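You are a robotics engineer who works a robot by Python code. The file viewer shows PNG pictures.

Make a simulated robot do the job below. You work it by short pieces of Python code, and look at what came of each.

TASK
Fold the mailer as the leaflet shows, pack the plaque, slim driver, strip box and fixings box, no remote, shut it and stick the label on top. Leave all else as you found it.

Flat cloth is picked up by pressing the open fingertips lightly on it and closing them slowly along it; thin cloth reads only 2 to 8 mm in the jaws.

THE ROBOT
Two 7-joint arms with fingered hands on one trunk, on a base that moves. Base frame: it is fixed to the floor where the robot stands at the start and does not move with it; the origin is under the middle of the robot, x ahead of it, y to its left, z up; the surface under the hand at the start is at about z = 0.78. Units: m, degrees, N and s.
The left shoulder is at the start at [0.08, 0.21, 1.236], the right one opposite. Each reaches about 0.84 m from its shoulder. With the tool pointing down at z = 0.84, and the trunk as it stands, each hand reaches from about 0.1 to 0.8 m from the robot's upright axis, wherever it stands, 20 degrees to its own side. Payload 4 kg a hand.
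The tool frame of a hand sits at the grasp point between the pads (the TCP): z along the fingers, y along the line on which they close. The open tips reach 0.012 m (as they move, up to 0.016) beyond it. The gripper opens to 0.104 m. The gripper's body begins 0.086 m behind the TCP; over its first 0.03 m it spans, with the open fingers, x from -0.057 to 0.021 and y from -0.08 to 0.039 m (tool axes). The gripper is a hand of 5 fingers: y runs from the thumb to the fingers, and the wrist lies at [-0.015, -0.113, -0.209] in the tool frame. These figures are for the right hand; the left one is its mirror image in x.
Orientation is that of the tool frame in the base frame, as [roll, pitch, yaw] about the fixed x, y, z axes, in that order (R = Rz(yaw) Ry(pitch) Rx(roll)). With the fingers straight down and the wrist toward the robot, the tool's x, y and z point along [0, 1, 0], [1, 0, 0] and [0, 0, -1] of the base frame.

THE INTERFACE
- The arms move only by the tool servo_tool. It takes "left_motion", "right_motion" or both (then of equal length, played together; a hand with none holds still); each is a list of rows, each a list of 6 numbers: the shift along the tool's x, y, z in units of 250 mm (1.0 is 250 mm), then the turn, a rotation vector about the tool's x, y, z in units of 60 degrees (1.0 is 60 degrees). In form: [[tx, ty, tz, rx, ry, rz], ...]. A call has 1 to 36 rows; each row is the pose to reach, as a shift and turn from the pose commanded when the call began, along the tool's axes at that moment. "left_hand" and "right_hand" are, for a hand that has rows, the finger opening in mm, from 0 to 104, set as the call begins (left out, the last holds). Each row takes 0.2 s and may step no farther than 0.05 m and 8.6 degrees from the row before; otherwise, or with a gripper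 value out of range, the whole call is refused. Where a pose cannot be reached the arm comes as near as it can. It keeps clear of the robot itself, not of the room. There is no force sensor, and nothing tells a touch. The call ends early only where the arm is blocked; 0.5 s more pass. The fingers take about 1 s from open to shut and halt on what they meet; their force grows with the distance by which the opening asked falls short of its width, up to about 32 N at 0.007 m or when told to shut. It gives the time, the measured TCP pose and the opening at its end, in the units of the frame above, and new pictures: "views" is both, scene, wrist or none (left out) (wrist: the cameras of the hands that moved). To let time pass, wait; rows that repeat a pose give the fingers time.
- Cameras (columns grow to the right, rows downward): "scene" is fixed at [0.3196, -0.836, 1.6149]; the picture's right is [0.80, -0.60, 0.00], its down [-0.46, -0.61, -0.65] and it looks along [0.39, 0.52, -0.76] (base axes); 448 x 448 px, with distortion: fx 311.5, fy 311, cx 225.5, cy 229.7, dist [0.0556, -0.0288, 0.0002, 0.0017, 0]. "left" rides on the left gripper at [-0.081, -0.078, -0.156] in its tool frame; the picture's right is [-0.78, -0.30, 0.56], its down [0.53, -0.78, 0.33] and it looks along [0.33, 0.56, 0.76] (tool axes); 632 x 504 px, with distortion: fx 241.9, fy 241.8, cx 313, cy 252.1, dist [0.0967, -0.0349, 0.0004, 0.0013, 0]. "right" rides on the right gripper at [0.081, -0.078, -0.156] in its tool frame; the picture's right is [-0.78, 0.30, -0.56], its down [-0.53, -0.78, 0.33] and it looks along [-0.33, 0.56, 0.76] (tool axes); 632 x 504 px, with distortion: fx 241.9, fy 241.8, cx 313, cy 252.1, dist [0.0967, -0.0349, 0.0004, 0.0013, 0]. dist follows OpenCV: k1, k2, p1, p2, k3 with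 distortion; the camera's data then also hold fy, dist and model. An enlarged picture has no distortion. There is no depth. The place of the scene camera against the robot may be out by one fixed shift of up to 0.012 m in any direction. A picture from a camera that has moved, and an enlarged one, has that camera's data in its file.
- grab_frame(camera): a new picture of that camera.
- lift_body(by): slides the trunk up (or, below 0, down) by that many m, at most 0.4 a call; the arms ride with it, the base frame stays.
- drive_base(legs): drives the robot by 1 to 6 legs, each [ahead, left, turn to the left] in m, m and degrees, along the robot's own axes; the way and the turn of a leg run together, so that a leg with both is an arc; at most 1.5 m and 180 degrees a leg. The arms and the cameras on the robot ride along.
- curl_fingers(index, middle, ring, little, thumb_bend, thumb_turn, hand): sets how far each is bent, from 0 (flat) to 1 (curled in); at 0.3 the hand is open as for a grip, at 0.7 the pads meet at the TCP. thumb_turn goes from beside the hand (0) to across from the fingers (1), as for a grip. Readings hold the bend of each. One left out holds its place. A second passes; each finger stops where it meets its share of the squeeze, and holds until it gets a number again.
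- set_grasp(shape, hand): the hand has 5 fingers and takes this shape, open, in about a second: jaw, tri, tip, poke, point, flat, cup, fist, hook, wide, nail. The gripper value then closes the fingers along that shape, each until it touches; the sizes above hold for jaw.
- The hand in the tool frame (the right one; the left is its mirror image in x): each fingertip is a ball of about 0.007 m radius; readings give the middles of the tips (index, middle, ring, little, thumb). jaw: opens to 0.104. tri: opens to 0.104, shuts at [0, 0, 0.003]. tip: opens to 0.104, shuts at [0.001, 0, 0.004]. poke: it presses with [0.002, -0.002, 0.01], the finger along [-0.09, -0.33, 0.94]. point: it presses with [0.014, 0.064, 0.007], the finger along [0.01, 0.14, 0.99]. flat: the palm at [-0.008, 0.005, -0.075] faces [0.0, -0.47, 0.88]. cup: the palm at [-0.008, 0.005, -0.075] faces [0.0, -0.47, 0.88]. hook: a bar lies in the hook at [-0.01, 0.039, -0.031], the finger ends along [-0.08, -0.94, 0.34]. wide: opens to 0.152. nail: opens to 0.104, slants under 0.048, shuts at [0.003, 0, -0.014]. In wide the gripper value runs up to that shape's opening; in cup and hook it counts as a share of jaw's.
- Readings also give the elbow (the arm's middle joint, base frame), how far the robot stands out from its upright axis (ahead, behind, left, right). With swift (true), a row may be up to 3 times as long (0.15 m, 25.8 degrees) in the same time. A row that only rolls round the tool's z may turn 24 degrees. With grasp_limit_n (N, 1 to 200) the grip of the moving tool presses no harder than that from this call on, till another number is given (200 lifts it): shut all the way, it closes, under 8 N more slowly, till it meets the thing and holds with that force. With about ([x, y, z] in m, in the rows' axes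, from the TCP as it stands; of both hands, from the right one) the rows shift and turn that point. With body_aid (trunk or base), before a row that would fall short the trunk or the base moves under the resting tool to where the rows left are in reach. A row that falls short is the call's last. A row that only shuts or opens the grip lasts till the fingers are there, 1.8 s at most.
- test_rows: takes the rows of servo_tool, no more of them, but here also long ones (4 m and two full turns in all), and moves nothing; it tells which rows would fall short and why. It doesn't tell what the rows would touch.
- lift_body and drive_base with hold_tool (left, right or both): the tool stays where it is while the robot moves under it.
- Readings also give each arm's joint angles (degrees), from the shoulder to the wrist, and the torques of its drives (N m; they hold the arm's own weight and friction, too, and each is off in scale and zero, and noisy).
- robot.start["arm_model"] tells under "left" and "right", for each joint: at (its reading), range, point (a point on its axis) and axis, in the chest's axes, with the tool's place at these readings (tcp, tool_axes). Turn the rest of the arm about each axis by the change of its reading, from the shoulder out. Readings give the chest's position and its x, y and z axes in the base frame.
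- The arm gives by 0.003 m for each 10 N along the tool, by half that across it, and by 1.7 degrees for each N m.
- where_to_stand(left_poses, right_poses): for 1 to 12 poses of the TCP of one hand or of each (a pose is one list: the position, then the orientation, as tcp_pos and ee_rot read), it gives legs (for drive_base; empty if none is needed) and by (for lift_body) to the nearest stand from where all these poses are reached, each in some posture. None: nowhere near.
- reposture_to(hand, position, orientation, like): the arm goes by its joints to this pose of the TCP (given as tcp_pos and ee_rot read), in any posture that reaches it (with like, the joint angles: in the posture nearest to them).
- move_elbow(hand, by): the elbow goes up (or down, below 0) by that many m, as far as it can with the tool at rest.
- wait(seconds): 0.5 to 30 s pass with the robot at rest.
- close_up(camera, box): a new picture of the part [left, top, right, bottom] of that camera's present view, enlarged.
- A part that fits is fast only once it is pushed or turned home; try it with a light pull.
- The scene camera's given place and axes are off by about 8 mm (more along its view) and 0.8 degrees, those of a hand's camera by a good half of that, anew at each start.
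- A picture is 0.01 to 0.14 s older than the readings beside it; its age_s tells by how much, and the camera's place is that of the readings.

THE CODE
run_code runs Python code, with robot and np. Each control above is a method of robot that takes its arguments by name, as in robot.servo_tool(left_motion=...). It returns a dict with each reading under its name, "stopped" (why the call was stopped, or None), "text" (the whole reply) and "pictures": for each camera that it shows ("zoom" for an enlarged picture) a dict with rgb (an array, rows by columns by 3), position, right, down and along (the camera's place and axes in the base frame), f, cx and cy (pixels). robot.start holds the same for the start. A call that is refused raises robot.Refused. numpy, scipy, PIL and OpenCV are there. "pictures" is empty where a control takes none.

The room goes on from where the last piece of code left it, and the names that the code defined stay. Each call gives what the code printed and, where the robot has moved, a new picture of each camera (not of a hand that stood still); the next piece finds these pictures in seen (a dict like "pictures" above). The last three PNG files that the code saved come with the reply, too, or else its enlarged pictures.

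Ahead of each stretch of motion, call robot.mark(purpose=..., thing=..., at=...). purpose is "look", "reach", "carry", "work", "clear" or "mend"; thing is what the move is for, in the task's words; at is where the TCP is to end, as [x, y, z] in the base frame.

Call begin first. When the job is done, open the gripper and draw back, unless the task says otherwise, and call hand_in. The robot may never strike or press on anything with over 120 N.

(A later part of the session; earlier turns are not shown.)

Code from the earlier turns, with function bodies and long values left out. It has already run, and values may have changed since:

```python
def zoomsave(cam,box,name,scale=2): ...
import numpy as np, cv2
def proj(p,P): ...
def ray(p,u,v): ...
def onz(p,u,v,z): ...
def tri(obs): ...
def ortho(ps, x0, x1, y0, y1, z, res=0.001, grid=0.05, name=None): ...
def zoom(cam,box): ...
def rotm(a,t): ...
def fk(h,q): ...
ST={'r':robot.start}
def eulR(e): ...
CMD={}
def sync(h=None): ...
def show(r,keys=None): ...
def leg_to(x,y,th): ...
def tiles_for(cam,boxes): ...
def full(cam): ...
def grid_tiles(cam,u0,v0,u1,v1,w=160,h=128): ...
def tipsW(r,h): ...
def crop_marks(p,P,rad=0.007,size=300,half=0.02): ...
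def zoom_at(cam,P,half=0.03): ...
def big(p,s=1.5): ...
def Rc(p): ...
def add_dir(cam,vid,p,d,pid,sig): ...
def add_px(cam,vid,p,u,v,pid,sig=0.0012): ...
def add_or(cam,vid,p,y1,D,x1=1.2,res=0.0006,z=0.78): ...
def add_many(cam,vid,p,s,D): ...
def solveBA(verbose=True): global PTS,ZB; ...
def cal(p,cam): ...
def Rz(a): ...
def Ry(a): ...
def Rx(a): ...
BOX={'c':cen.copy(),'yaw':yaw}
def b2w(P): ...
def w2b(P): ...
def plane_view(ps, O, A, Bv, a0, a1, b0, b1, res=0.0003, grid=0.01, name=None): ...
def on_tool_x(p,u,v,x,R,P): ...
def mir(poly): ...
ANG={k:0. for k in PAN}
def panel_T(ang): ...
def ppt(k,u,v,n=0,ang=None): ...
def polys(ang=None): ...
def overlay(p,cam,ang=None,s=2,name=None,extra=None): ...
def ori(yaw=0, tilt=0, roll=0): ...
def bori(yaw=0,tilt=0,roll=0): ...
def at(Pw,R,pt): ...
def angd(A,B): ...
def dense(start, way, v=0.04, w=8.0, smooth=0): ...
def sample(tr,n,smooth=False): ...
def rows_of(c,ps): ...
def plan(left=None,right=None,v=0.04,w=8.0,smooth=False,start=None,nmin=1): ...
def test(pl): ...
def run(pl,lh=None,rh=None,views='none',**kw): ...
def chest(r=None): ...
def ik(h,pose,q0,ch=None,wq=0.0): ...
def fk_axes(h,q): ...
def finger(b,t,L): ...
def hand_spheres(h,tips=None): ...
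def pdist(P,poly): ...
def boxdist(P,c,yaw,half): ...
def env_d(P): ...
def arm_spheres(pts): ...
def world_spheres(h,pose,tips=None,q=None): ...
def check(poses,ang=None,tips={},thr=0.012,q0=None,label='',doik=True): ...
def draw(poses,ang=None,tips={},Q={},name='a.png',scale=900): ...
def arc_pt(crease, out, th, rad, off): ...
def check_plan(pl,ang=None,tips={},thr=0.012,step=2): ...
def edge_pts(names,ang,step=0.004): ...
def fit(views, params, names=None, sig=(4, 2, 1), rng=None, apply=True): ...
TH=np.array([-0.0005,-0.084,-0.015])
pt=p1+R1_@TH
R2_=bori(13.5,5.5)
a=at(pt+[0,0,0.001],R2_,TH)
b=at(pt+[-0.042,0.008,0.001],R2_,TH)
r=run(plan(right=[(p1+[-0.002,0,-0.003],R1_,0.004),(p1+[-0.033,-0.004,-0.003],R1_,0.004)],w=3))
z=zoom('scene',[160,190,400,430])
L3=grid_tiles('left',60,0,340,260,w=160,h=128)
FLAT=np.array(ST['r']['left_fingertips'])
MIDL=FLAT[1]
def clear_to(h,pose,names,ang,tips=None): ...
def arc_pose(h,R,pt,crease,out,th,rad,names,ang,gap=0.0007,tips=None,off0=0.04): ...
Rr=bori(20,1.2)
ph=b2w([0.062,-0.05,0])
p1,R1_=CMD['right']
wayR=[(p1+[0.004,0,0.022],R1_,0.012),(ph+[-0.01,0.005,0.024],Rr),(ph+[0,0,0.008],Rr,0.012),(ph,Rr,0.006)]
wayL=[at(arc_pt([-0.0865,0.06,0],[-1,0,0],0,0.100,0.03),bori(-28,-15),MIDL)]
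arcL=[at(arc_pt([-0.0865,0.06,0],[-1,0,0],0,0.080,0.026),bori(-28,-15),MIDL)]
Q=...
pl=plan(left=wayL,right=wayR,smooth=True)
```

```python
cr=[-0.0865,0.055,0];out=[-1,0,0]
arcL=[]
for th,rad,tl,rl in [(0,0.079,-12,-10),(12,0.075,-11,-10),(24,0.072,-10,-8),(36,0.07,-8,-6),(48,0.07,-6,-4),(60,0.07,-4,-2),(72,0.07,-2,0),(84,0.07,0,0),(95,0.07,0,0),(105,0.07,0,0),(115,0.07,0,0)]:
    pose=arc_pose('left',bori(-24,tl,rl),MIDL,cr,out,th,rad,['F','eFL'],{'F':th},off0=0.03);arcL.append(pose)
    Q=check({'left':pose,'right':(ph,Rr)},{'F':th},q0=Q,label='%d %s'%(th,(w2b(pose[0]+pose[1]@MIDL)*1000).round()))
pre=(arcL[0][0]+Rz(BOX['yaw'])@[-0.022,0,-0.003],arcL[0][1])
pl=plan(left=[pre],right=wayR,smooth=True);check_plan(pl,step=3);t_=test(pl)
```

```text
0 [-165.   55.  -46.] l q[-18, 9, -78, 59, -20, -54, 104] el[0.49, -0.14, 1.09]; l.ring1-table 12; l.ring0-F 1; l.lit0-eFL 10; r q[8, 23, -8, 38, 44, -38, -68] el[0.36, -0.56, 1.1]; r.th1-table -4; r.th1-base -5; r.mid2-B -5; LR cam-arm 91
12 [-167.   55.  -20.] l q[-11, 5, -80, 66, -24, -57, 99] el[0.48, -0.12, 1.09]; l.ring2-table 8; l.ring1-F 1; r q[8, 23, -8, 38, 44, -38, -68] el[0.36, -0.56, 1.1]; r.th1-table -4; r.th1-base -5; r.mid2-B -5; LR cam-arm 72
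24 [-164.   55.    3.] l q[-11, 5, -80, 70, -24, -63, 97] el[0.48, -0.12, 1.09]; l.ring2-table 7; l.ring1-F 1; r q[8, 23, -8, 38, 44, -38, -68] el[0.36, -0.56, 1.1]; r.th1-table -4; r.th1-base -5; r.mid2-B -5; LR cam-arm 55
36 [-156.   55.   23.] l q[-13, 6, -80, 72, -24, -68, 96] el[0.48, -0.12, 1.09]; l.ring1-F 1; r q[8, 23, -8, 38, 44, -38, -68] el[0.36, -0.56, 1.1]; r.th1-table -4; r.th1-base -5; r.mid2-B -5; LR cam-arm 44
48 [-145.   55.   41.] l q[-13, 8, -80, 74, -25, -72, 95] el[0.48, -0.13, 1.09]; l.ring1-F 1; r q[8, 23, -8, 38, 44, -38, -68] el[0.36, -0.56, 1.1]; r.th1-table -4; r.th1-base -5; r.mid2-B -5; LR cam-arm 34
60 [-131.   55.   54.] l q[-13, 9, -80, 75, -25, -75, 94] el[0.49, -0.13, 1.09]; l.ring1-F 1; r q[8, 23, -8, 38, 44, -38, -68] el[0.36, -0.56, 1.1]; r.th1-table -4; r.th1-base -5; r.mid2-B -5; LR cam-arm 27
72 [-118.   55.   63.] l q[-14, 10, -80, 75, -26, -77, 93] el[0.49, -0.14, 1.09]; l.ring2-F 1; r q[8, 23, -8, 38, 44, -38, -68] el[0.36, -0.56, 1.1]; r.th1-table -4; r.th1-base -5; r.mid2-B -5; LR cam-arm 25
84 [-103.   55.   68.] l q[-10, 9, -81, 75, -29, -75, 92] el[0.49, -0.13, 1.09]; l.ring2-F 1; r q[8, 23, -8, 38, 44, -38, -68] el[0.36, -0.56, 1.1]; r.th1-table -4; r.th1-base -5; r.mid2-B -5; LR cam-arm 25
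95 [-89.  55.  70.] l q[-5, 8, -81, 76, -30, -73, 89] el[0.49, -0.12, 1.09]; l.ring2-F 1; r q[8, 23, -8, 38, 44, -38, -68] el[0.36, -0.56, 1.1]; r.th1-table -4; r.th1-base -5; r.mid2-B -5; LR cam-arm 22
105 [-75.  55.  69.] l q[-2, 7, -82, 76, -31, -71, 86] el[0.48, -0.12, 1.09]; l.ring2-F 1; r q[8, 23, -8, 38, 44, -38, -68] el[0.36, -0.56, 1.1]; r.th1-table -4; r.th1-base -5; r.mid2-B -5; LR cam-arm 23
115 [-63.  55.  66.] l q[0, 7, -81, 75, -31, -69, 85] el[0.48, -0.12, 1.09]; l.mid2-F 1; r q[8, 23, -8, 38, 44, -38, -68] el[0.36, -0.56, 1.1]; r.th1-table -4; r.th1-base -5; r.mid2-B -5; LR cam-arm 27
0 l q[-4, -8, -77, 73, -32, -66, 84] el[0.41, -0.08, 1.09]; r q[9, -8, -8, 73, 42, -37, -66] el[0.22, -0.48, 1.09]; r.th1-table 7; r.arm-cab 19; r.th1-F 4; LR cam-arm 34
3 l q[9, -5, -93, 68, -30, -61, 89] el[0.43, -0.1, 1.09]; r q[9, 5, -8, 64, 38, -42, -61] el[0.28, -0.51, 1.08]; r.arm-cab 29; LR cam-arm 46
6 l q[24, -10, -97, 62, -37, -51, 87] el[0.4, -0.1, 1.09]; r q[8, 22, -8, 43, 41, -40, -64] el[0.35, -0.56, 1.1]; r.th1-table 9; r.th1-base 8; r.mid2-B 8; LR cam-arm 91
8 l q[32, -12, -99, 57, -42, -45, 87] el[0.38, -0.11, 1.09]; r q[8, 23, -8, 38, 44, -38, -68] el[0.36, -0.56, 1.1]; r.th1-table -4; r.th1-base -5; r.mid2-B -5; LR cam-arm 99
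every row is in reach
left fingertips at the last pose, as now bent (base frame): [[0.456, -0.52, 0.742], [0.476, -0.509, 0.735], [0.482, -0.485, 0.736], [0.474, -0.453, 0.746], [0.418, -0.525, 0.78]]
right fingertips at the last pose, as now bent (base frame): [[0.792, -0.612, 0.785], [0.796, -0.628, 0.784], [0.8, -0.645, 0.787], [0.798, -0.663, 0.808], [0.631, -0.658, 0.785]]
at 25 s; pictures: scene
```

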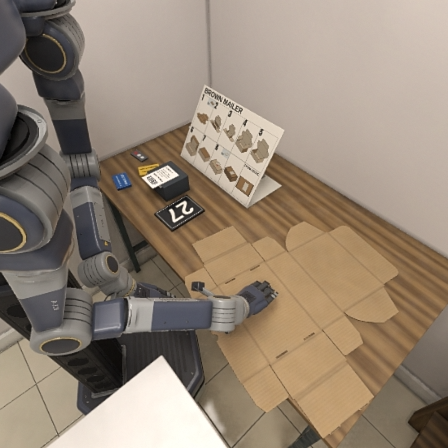

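```python
cr=[-0.0865,0.062,0]
arcL=[at(arc_pt(cr,out,0,0.080,0.033),bori(-28,-13,4),MIDL)]
for th,rad,tl,rl in [(12,0.076,-12,4),(24,0.073,-11,3),(36,0.071,-9,2),(48,0.07,-7,0),(60,0.07,-5,0),(72,0.07,-3,0),(84,0.07,0,0),(95,0.07,0,0),(105,0.07,0,0),(115,0.07,0,0)]:
    arcL.append(arc_pose('left',bori(-28,tl,rl),MIDL,cr,out,th,rad,['F','eFL'],{'F':th},off0=0.03))
Q=check({'left':arcL[0],'right':(ph,Rr)})
print([(w2b(p[0]+p[1]@MIDL)*1000).round().tolist() for p in arcL])
pre=(arcL[0][0]+Rz(BOX['yaw'])@[-0.02,0,-0.002],arcL[0][1])
robot.mark(purpose='reach',thing='mailer front wall',at=pre[0].tolist())
r=run(plan(left=[pre],right=wayR,smooth=True))
robot.mark(purpose='work',thing='mailer front wall',at=arcL[-1][0].tolist())
r=run(plan(left=arcL[:5],v=0.012,smooth=True))
ANG['F']=48
z=zoom('scene',[160,190,400,430]);zl=full('left');fit([(z,'scene'),(zl,'left')],['x','y','yaw','F'],rng={'F':50})
overlay(z,'scene',name='a.png');overlay(zl,'left',name='b.png')
```

```text
l q[45, -20, -101, 57, -49, -55, 69] el[0.34, -0.14, 1.1]; l.ring2-table 6; l.ring1-F -6; l.lit2-eFL 10; r q[8, 23, -8, 38, 44, -38, -68] el[0.36, -0.56, 1.1]; r.th1-table -4; r.th1-base -5; r.mid2-B -5; LR wristj-arm 64
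[[-166.0, 62.0, -34.0], [-169.0, 62.0, -22.0], [-166.0, 62.0, 1.0], [-158.0, 62.0, 22.0], [-147.0, 62.0, 39.0], [-133.0, 62.0, 53.0], [-119.0, 62.0, 62.0], [-104.0, 62.0, 68.0], [-90.0, 62.0, 70.0], [-77.0, 62.0, 69.0], [-64.0, 62.0, 66.0]]
t 27.2 stopped None
left tcp [0.3826, -0.4505, 0.7514] rot [-166.9, -3.9, 56.0] w 0.0 elbow [0.3451, -0.1416, 1.1032] q [44.4, -20.5, -103.5, 55.8, -49.8, -56.8, 73.8]
right tcp [0.7156, -0.6398, 0.7743] rot [178.7, 0.3, 103.8] w 0.1517 elbow [0.3564, -0.5575, 1.0977] q [7.6, 22.4, -7.4, 40.6, 42.4, -38.4, -66.1]
base [0.2842, -0.2799, -23.9] chest [0.2881, -0.2841, 1.3856]
 err left [-1.3 -1.3  0.5] 0.17 tau [-0.62, -6.19, -0.61, 4.32, -0.59, 0.04, 0.06]
 err right [ 0.9 -1.1  4.8] 0.34 tau [-0.02, 4.03, -0.3, 2.03, 0.07, 0.54, -0.19]
["left joints allow a turn about the tool's z of: [80.0, -20.0]", "right joints allow a turn about the tool's z of: [20.0, -30.0]"]
t 29.3 stopped None
left tcp [0.4217, -0.4532, 0.8158] rot [-172.7, 0.3, 55.9] w 0.0 elbow [0.417, -0.0979, 1.0864] q [18.7, -6.0, -95.3, 76.1, -35.8, -67.4, 77.3]
right tcp [0.7177, -0.6398, 0.775] rot [178.8, 0.3, 103.1] w 0.1517 elbow [0.3572, -0.5581, 1.1003] q [7.4, 22.5, -7.4, 40.6, 42.0, -38.1, -65.1]
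base [0.2842, -0.2799, -23.9] chest [0.2871, -0.2842, 1.3847]
 err left [-1.5 -0.1  0.9] 0.42 tau [0.1, 0.25, 0.53, 6.02, -2.29, 0.29, -0.14]
["left joints allow a turn about the tool's z of: [100.0, -30.0]"]
fit [ 0.662  -0.5819  0.7825] -7.84 {'F': np.float64(38.2)} score 1919.6
at 30 s; pictures: scene, right, left, a.png, b.png
```

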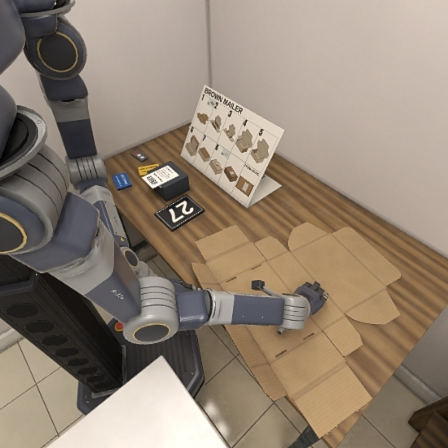

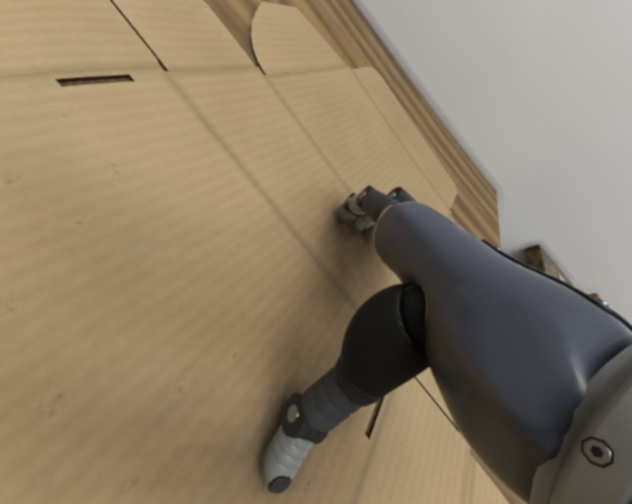

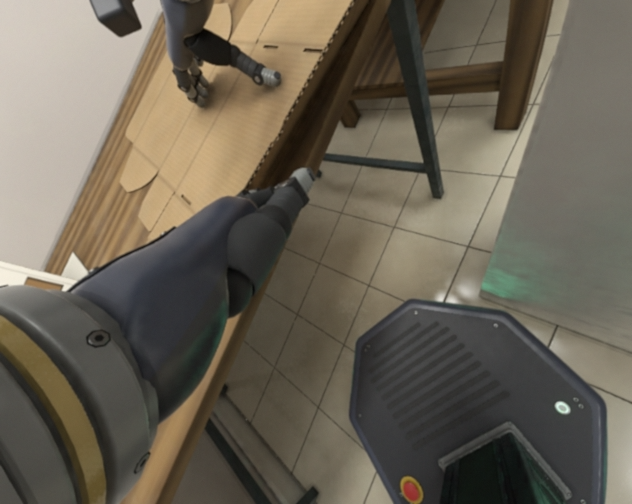

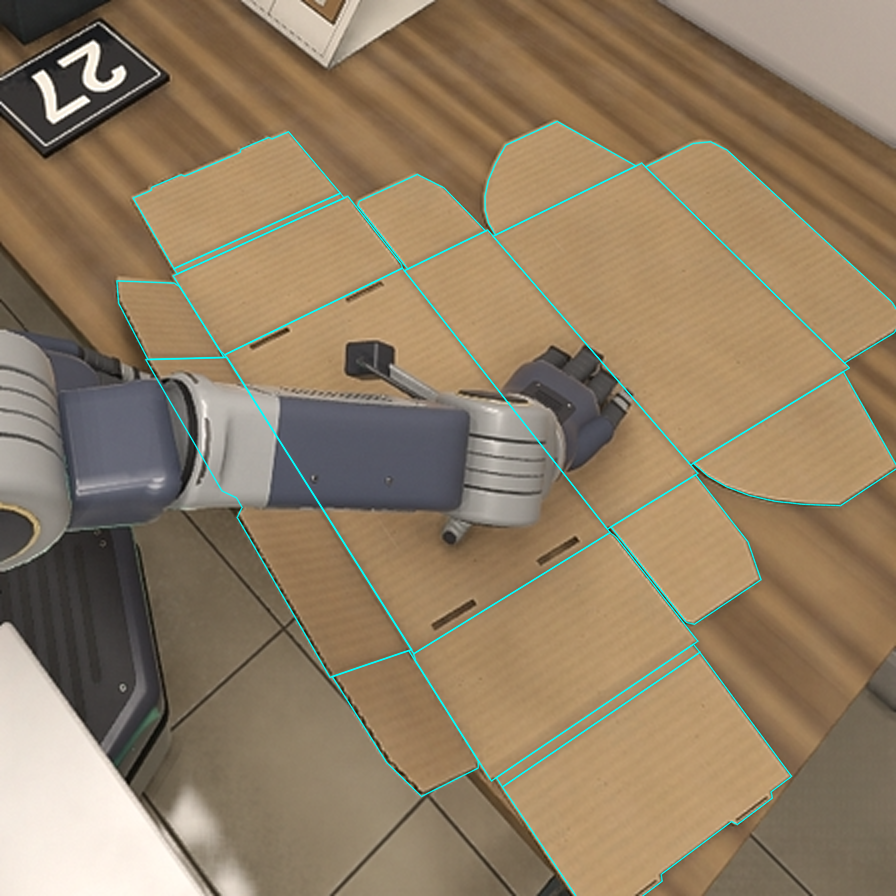

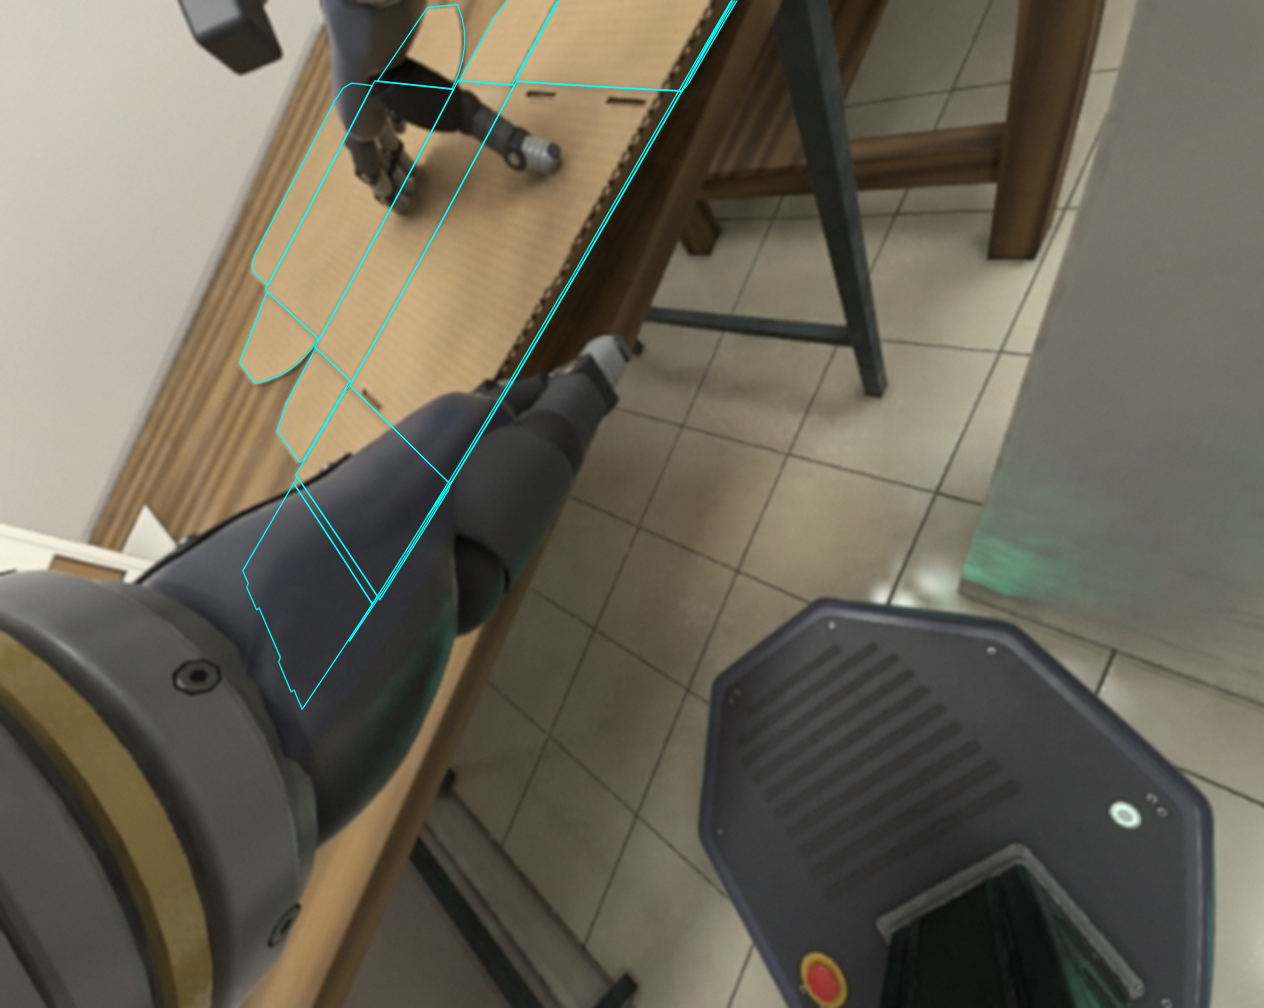

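```python
arc2=[]
for th,rad,tl in [(55,0.07,-6),(66,0.07,-4),(78,0.07,-2),(90,0.07,0),(102,0.07,0),(115,0.07,0)]:
    arc2.append(arc_pose('left',bori(-27,tl,0),MIDL,cr,out,th,rad,['F','eFL'],{'F':th},off0=0.03))
pl=plan(left=arc2,right=[(CMD['right'][0]+[0,0,-0.0015],CMD['right'][1])],v=0.012,smooth=True)
check({h:pl[h][-1] for h in pl},{'F':115})
r=run(pl)
ANG['F']=112
z=zoom('scene',[160,190,400,430]);zl=full('left');zr=full('right');fit([(z,'scene'),(zl,'left'),(zr,'right')],['x','y','yaw','F'],rng={'F':20})
overlay(z,'scene',name='a.png');overlay(zl,'left',name='b.png');overlay(zr,'right',name='c.png')
print(r['left_fingertips'])
```

```text
l q[29, 13, -114, 80, -26, -67, 84] el[0.51, -0.1, 1.09]; l.mid2-F 1; r q[7, 23, -7, 38, 44, -37, -68] el[0.36, -0.56, 1.1]; r.th1-table -7; r.th1-base -7; r.mid2-B -6; LR cam-arm 43
t 32.2 stopped None
left tcp [0.5109, -0.459, 0.8298] rot [179.9, 0.2, 54.7] w 0.0 elbow [0.5496, -0.1213, 1.1035] q [17.4, 19.0, -111.8, 80.3, -20.5, -70.4, 91.2]
right tcp [0.7182, -0.6402, 0.7751] rot [179.0, 0.4, 103.2] w 0.1517 elbow [0.3619, -0.561, 1.1016] q [7.4, 22.7, -7.4, 40.3, 42.0, -37.9, -65.2]
base [0.2842, -0.2799, -23.9] chest [0.289, -0.2824, 1.3852]
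 err left [-3.3  0.4  1.1] 0.51 tau [0.3, 4.45, 1.99, 3.52, -1.66, -0.3, 0.11]
 err right [ 3.5 -1.5  7.1] 0.85 tau [1.6, 2.33, -0.32, -0.17, -0.89, -0.13, -0.39]
["left joints allow a turn about the tool's z of: [210.0, -60.0]", "right joints allow a turn about the tool's z of: [20.0, -30.0]"]
fit [ 0.6636 -0.5824  0.7825] -8.38 {'F': np.float64(112.9)} score 1977.8
[[-0.0113, 0.0938, -0.0219], [0.0107, 0.1066, -0.0204], [0.0341, 0.1008, -0.0266], [0.0546, 0.0747, -0.0346], [-0.0408, 0.0567, -0.0476]]
at 32 s; pictures: scene, left, a.png, b.png, c.png
```

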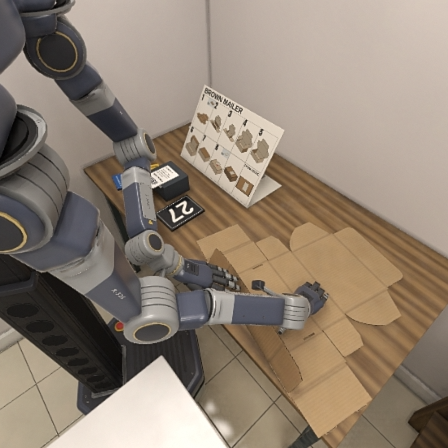

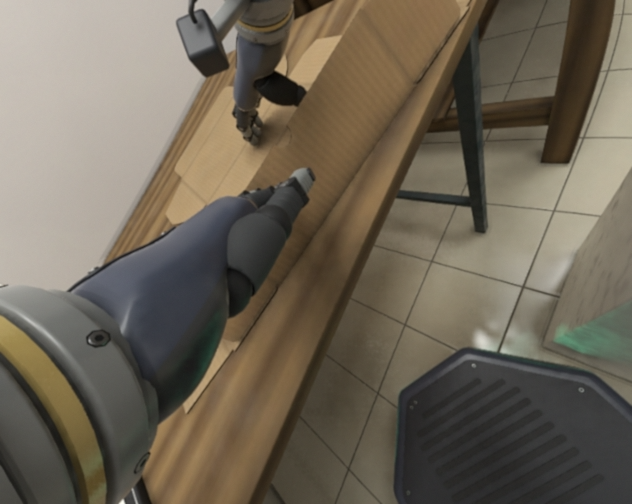

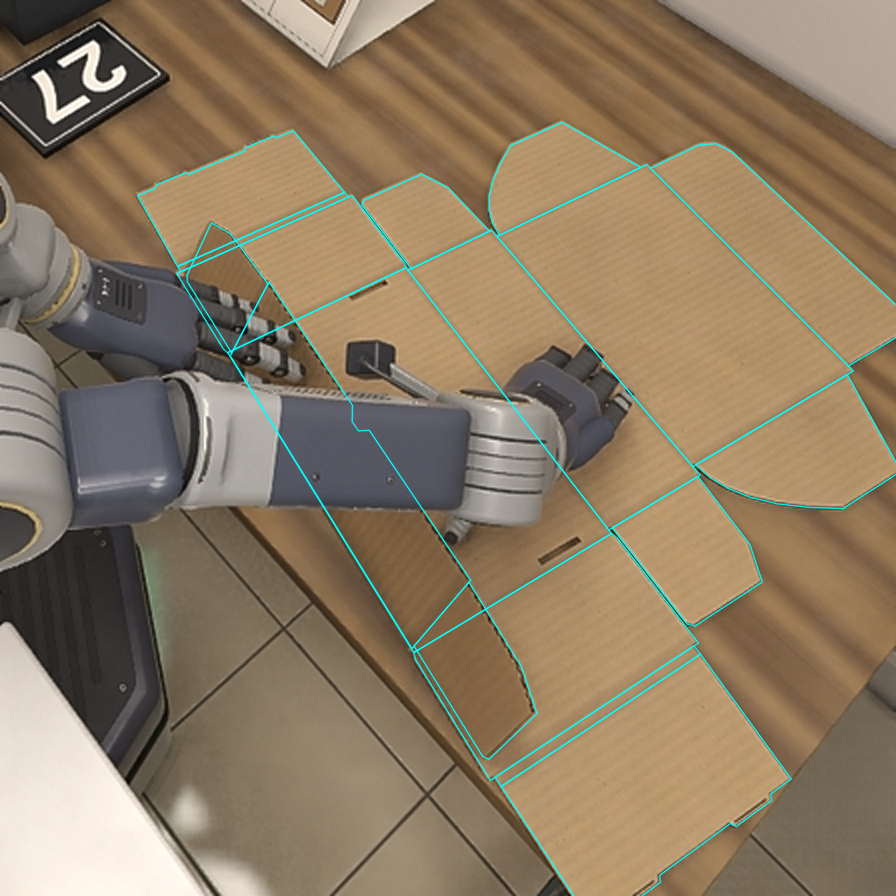

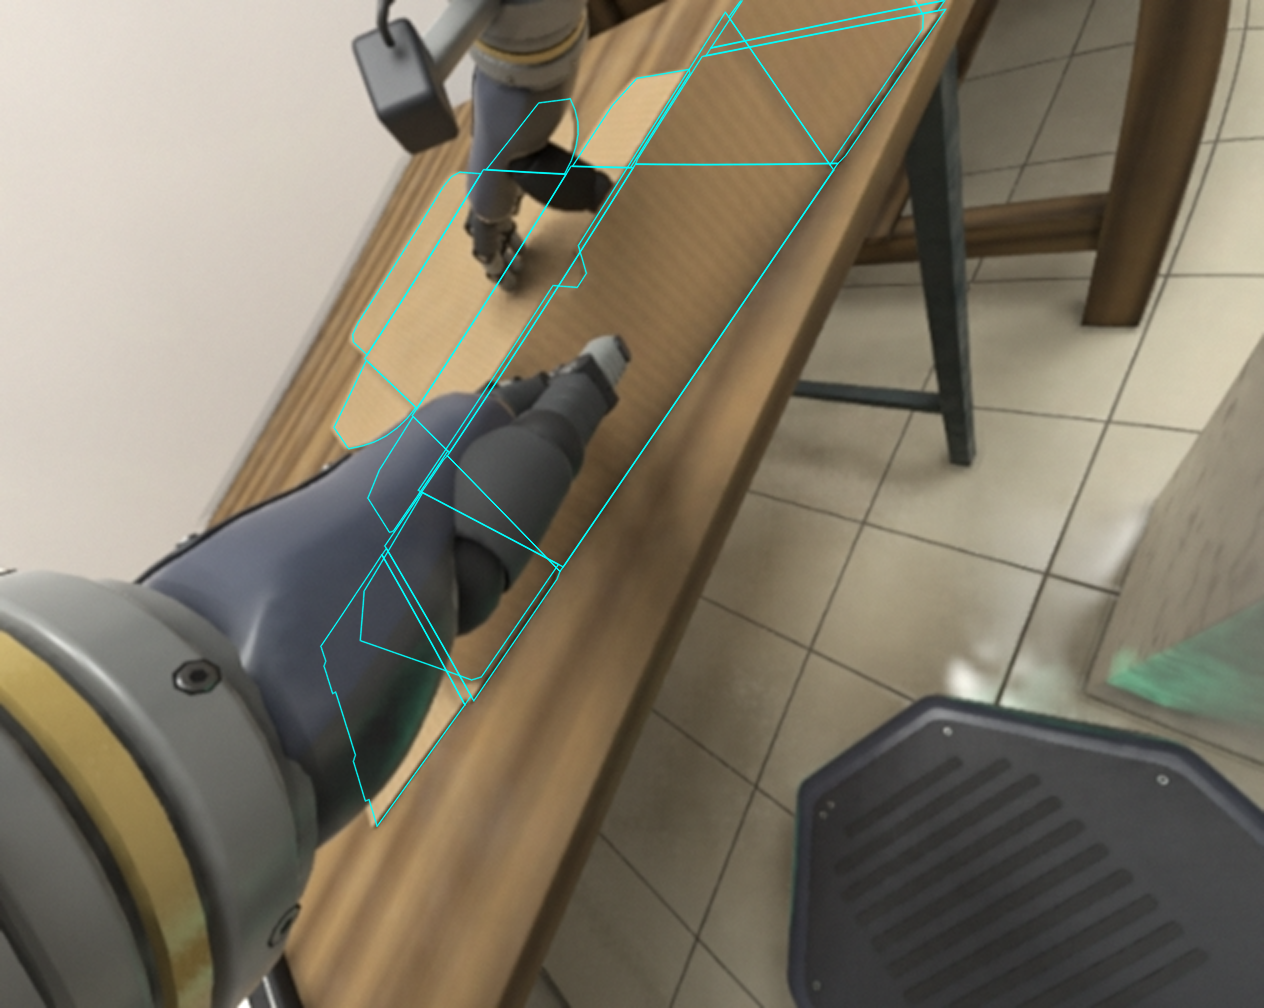

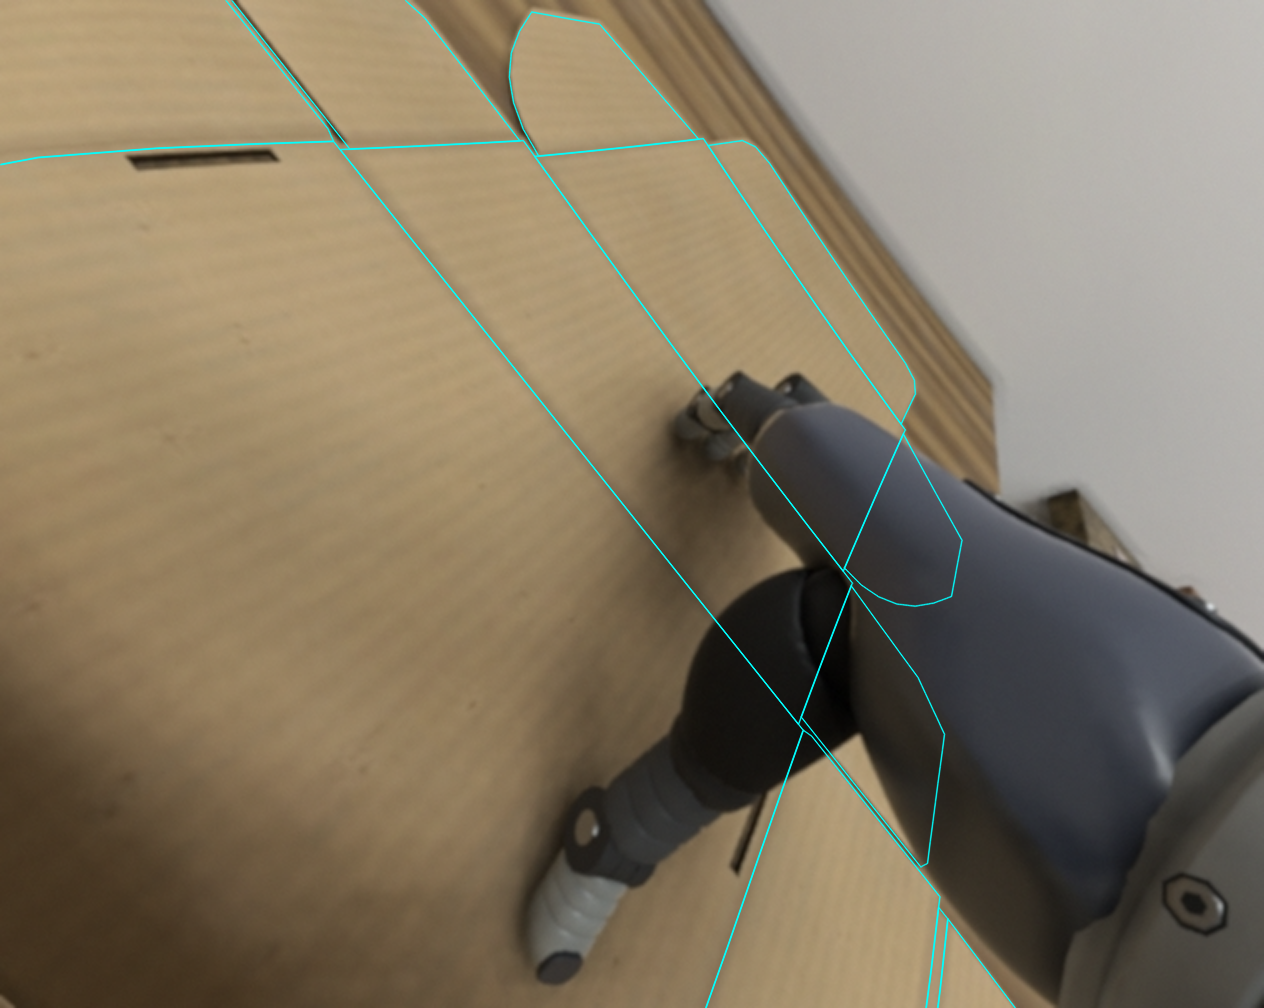

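```python
back=[arc_pose('left',bori(-26,0,0),MIDL,cr,out,th,0.07,['F','eFL'],{'F':th},off0=0.03) for th in (100,85,70)]
robot.mark(purpose='clear',thing='mailer front wall',at=back[-1][0].tolist())
r=run(plan(left=back,v=0.014,smooth=True))
ANG['F']=80
z=zoom('scene',[160,190,400,430]);zl=full('left');zr=full('right');fit([(z,'scene'),(zl,'left'),(zr,'right')],['x','y','yaw','F'],rng={'F':30})
overlay(z,'scene',name='a.png');overlay(zl,'left',name='b.png')
print(r['right_joint torques'],r['right_tcp_pos'])
```

```text
t 34.4 stopped None
left tcp [0.4557, -0.454, 0.8241] rot [-180.0, 0.0, 55.8] w 0.0 elbow [0.5137, -0.1186, 1.0928] q [11.5, 11.5, -108.6, 78.4, -27.0, -74.5, 94.6]
right tcp [0.7181, -0.6401, 0.7751] rot [178.9, 0.4, 103.4] w 0.1517 elbow [0.3572, -0.5579, 1.0999] q [7.4, 22.6, -7.4, 40.3, 42.2, -38.0, -65.5]
base [0.2842, -0.2799, -23.9] chest [0.2891, -0.2825, 1.3851]
 err left [-0.6 -2.7  1. ] 0.18 tau [-0.41, 1.39, 1.02, 4.23, -1.14, -0.06, 0.03]
["left joints allow a turn about the tool's z of: [200.0, 0.0]"]
fit [ 0.6641 -0.5821  0.7825] -8.52 {'F': np.float64(74.0)} score 2141.4
[1.88, 2.2, -0.13, 0.2, -0.72, -0.06, -0.44] [0.7181, -0.6401, 0.7751]
at 34 s; pictures: scene, left, a.png, b.png
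```

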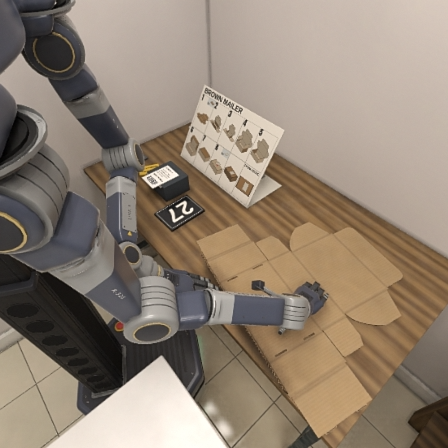

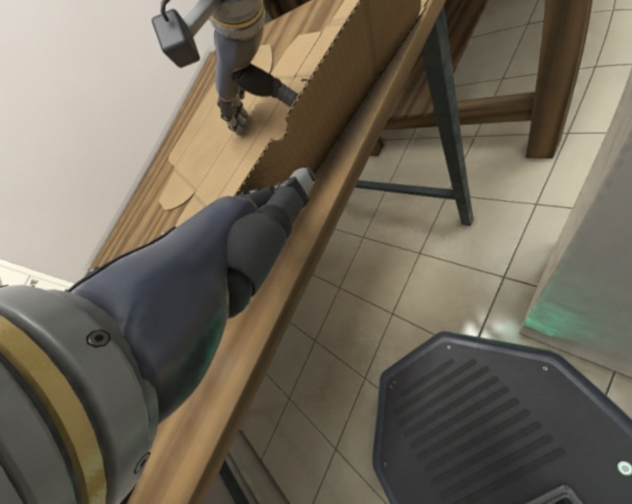

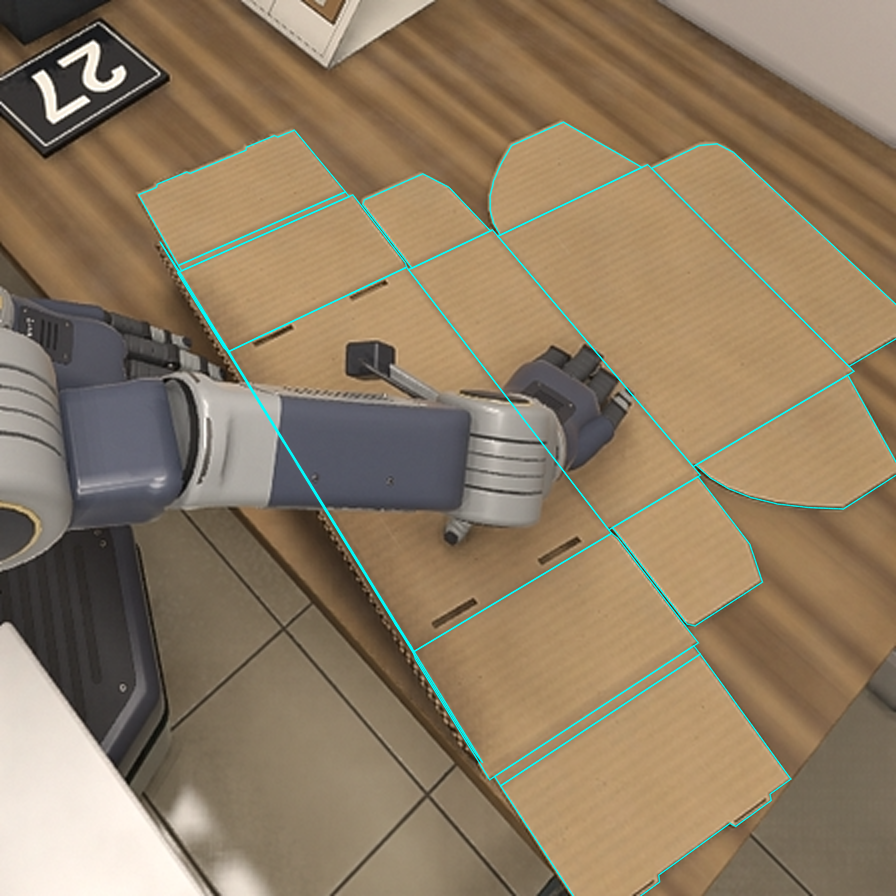

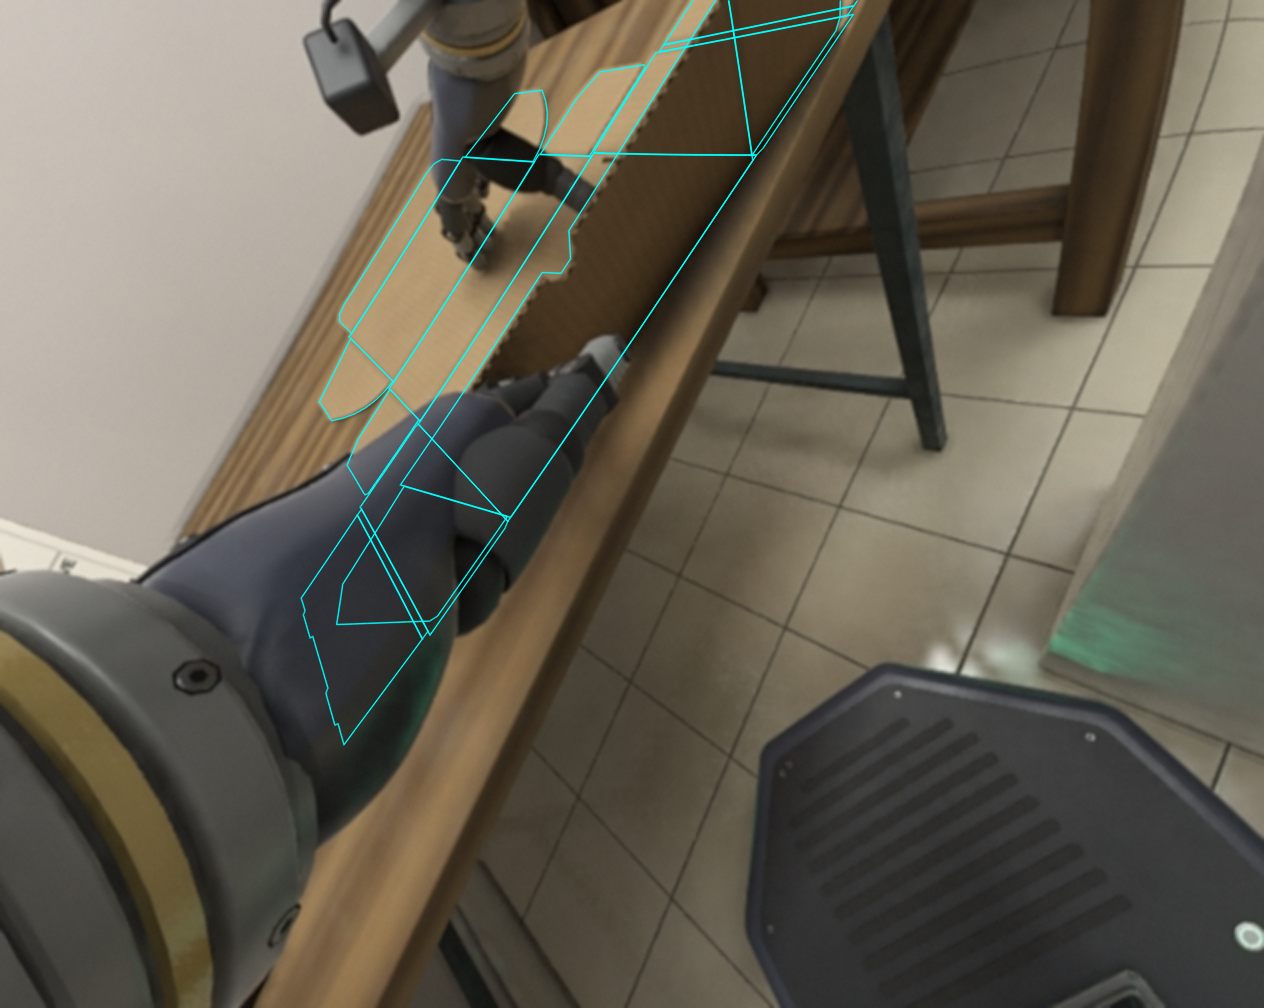

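```python
back=[arc_pose('left',bori(-26,0,0),MIDL,cr,out,th,0.074,['F','eFL'],{'F':th},off0=0.03) for th in (58,46,36)]
r=run(plan(left=back,v=0.014,smooth=True))
ANG['F']=55
z=zoom('scene',[160,190,400,430]);zl=full('left');zr=full('right');fit([(z,'scene'),(zl,'left')],['F'],names=['F','eFL','eFR'],rng={'F':16})
overlay(z,'scene',name='a.png');overlay(zl,'left',name='b.png')
print(clear_to('left',(np.array(r['left_tcp_pos']),eulR(r['left_ee_rot'])),['F'],{}))
```

```text
t 35.7 stopped None
left tcp [0.4264, -0.447, 0.792] rot [-180.0, 0.0, 55.7] w 0.0 elbow [0.4543, -0.107, 1.087] q [4.6, 0.5, -94.6, 69.9, -39.0, -67.7, 94.2]
right tcp [0.7175, -0.6388, 0.774] rot [178.9, 0.4, 103.4] w 0.1517 elbow [0.3569, -0.5602, 1.101] q [7.4, 22.7, -7.4, 40.2, 42.2, -38.0, -65.5]
base [0.2842, -0.2799, -23.9] chest [0.2889, -0.2824, 1.3851]
 err left [ 1.4 -1.2  0.2] 0.22 tau [-0.5, 0.42, 0.42, 4.45, -1.09, -0.08, 0.04]
["left joints allow a turn about the tool's z of: [230.0, 0.0]"]
fit [ 0.6641 -0.5821  0.7825] -8.52 {'F': np.float64(74.0)} score 259.7
0.04781628071149042
at 36 s; pictures: scene, left, a.png, b.png
```

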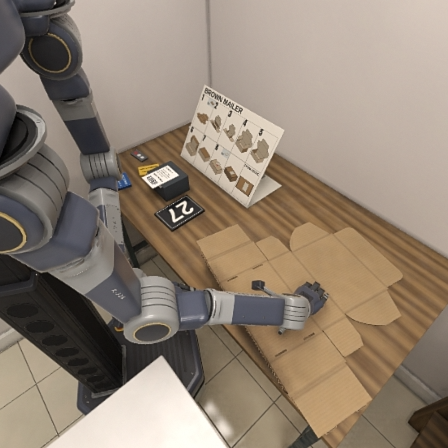

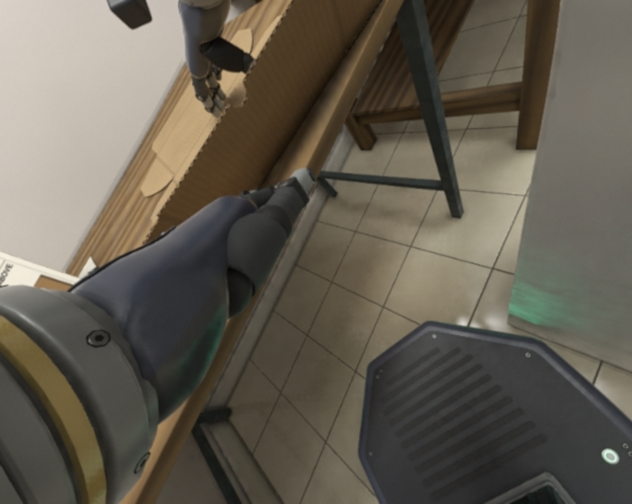

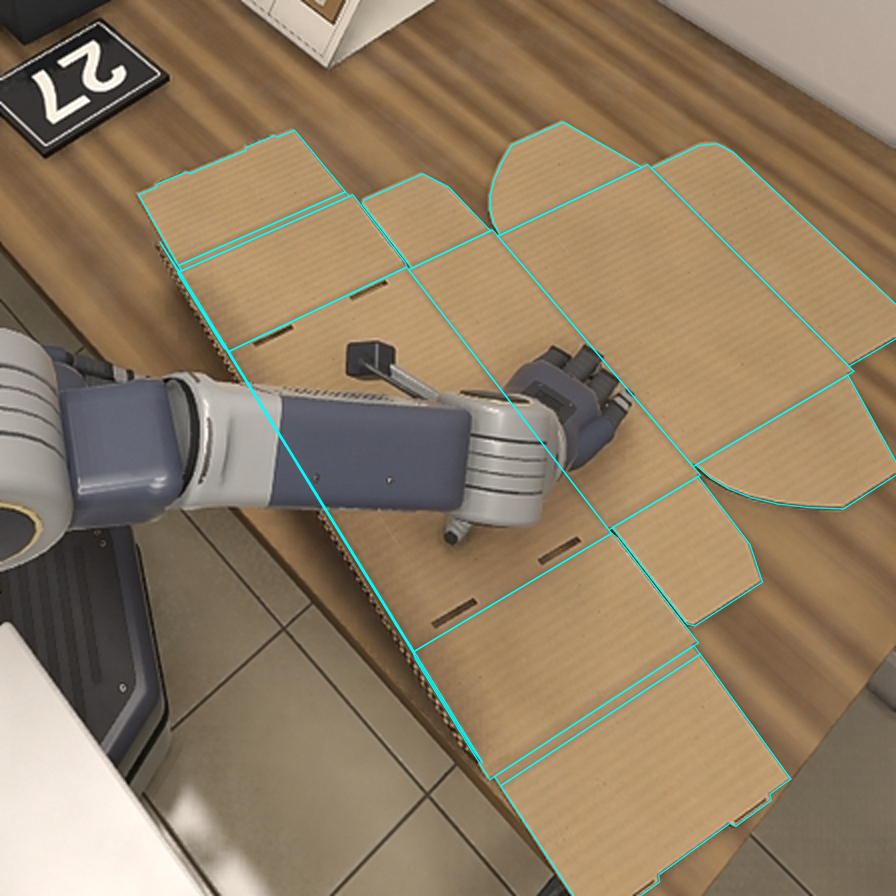

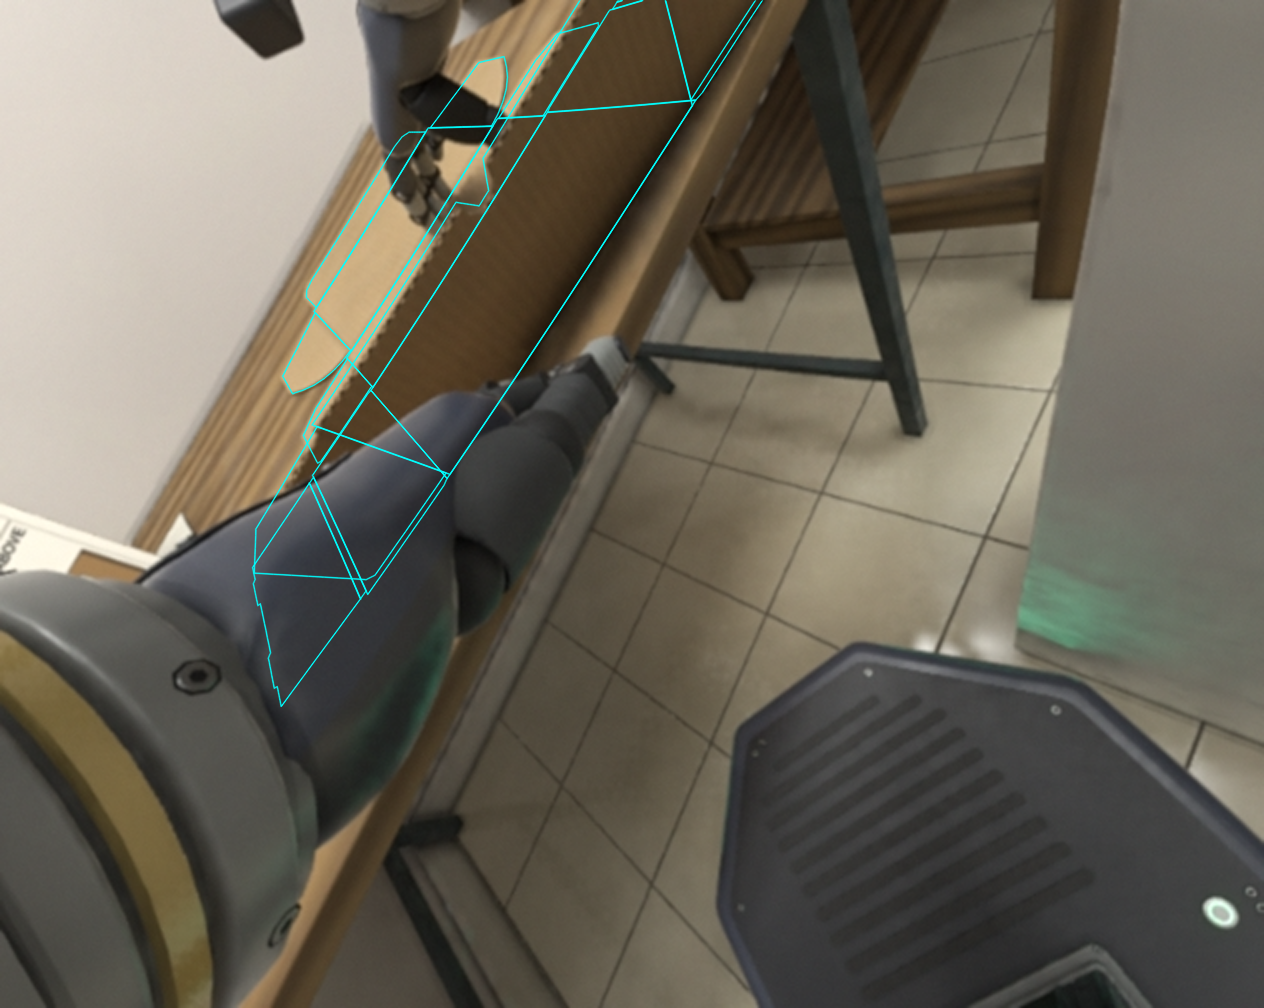

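```python
ANG['F']=71.5
fw=[arc_pose('left',bori(-27,tl,0),MIDL,cr,out,th,0.07,['F','eFL'],{'F':th},off0=0.03) for th,tl in ((55,0),(72,0),(88,0),(102,0),(114,-1),(126,-2),(137,-3))]
check({'left':fw[-1],'right':CMD['right']},{'F':137})
robot.mark(purpose='work',thing='mailer front wall',at=fw[-1][0].tolist())
r=run(plan(left=fw,v=0.018,smooth=True))
ANG['F']=133
z=zoom('scene',[160,190,400,430]);zl=full('left');zr=full('right');fit([(z,'scene'),(zl,'left'),(zr,'right')],['x','y','yaw','F'],rng={'F':10})
overlay(z,'scene',name='a.png')
back=[arc_pose('left',bori(-27,0,0),MIDL,cr,out,th,0.07,['F','eFL'],{'F':th},off0=0.03) for th in (120,105,90,76)]
robot.mark(purpose='clear',thing='mailer front wall',at=back[-1][0].tolist())
r=run(plan(left=back,v=0.018,smooth=True))
ANG['F']=88
z=zoom('scene',[160,190,400,430]);zl=full('left');fit([(z,'scene'),(zl,'left')],['F'],names=['F','eFL','eFR'],rng={'F':10})
overlay(z,'scene',name='b.png');overlay(zl,'left',name='c.png')
```

```text
l q[16, 25, -110, 78, -11, -66, 89] el[0.58, -0.12, 1.12]; l.mid2-F 1; r q[8, 23, -7, 38, 44, -38, -68] el[0.36, -0.56, 1.1]; r.th1-table -8; r.th1-base -6; r.th0-F 12; r.mid2-B -6; LR cam-arm 55
t 37.8 stopped None
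left tcp [0.5377, -0.4612, 0.8224] rot [-177.5, 0.3, 54.3] w 0.0 elbow [0.5698, -0.1228, 1.1125] q [17.1, 23.6, -110.1, 78.9, -13.1, -66.5, 88.5]
right tcp [0.7171, -0.6384, 0.7743] rot [178.8, 0.5, 103.4] w 0.1516 elbow [0.3561, -0.5596, 1.0986] q [7.5, 22.6, -7.4, 40.4, 42.2, -38.1, -65.6]
base [0.2841, -0.2799, -23.9] chest [0.2873, -0.2827, 1.3847]
 err left [-2.8 -0.3  2. ] 0.61 tau [0.73, 5.68, 2.47, 2.68, -1.59, -0.26, 0.15]
["left joints allow a turn about the tool's z of: [210.0, -80.0]"]
fit [ 0.6639 -0.5821  0.7825] -8.4 {'F': np.float64(133.0)} score 2075.7
t 39.3 stopped None
left tcp [0.4685, -0.4515, 0.8282] rot [-180.0, -0.3, 54.8] w 0.0 elbow [0.5302, -0.1204, 1.0989] q [13.3, 15.1, -112.3, 80.2, -23.9, -74.8, 94.9]
right tcp [0.7173, -0.6387, 0.774] rot [178.7, 0.5, 103.4] w 0.1518 elbow [0.358, -0.5619, 1.1013] q [7.5, 22.6, -7.4, 40.5, 42.1, -38.2, -65.4]
base [0.2842, -0.2799, -23.9] chest [0.2858, -0.2841, 1.3849]
 err left [ 0.9 -0.7  0.7] 0.36 tau [-0.22, 1.94, 1.31, 4.27, -1.03, -0.02, -0.04]
["left joints allow a turn about the tool's z of: [200.0, -10.0]"]
fit [ 0.6639 -0.5821  0.7825] -8.4 {'F': np.float64(72.2)} score 194.1
at 39 s; pictures: scene, left, a.png, b.png, c.png
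```

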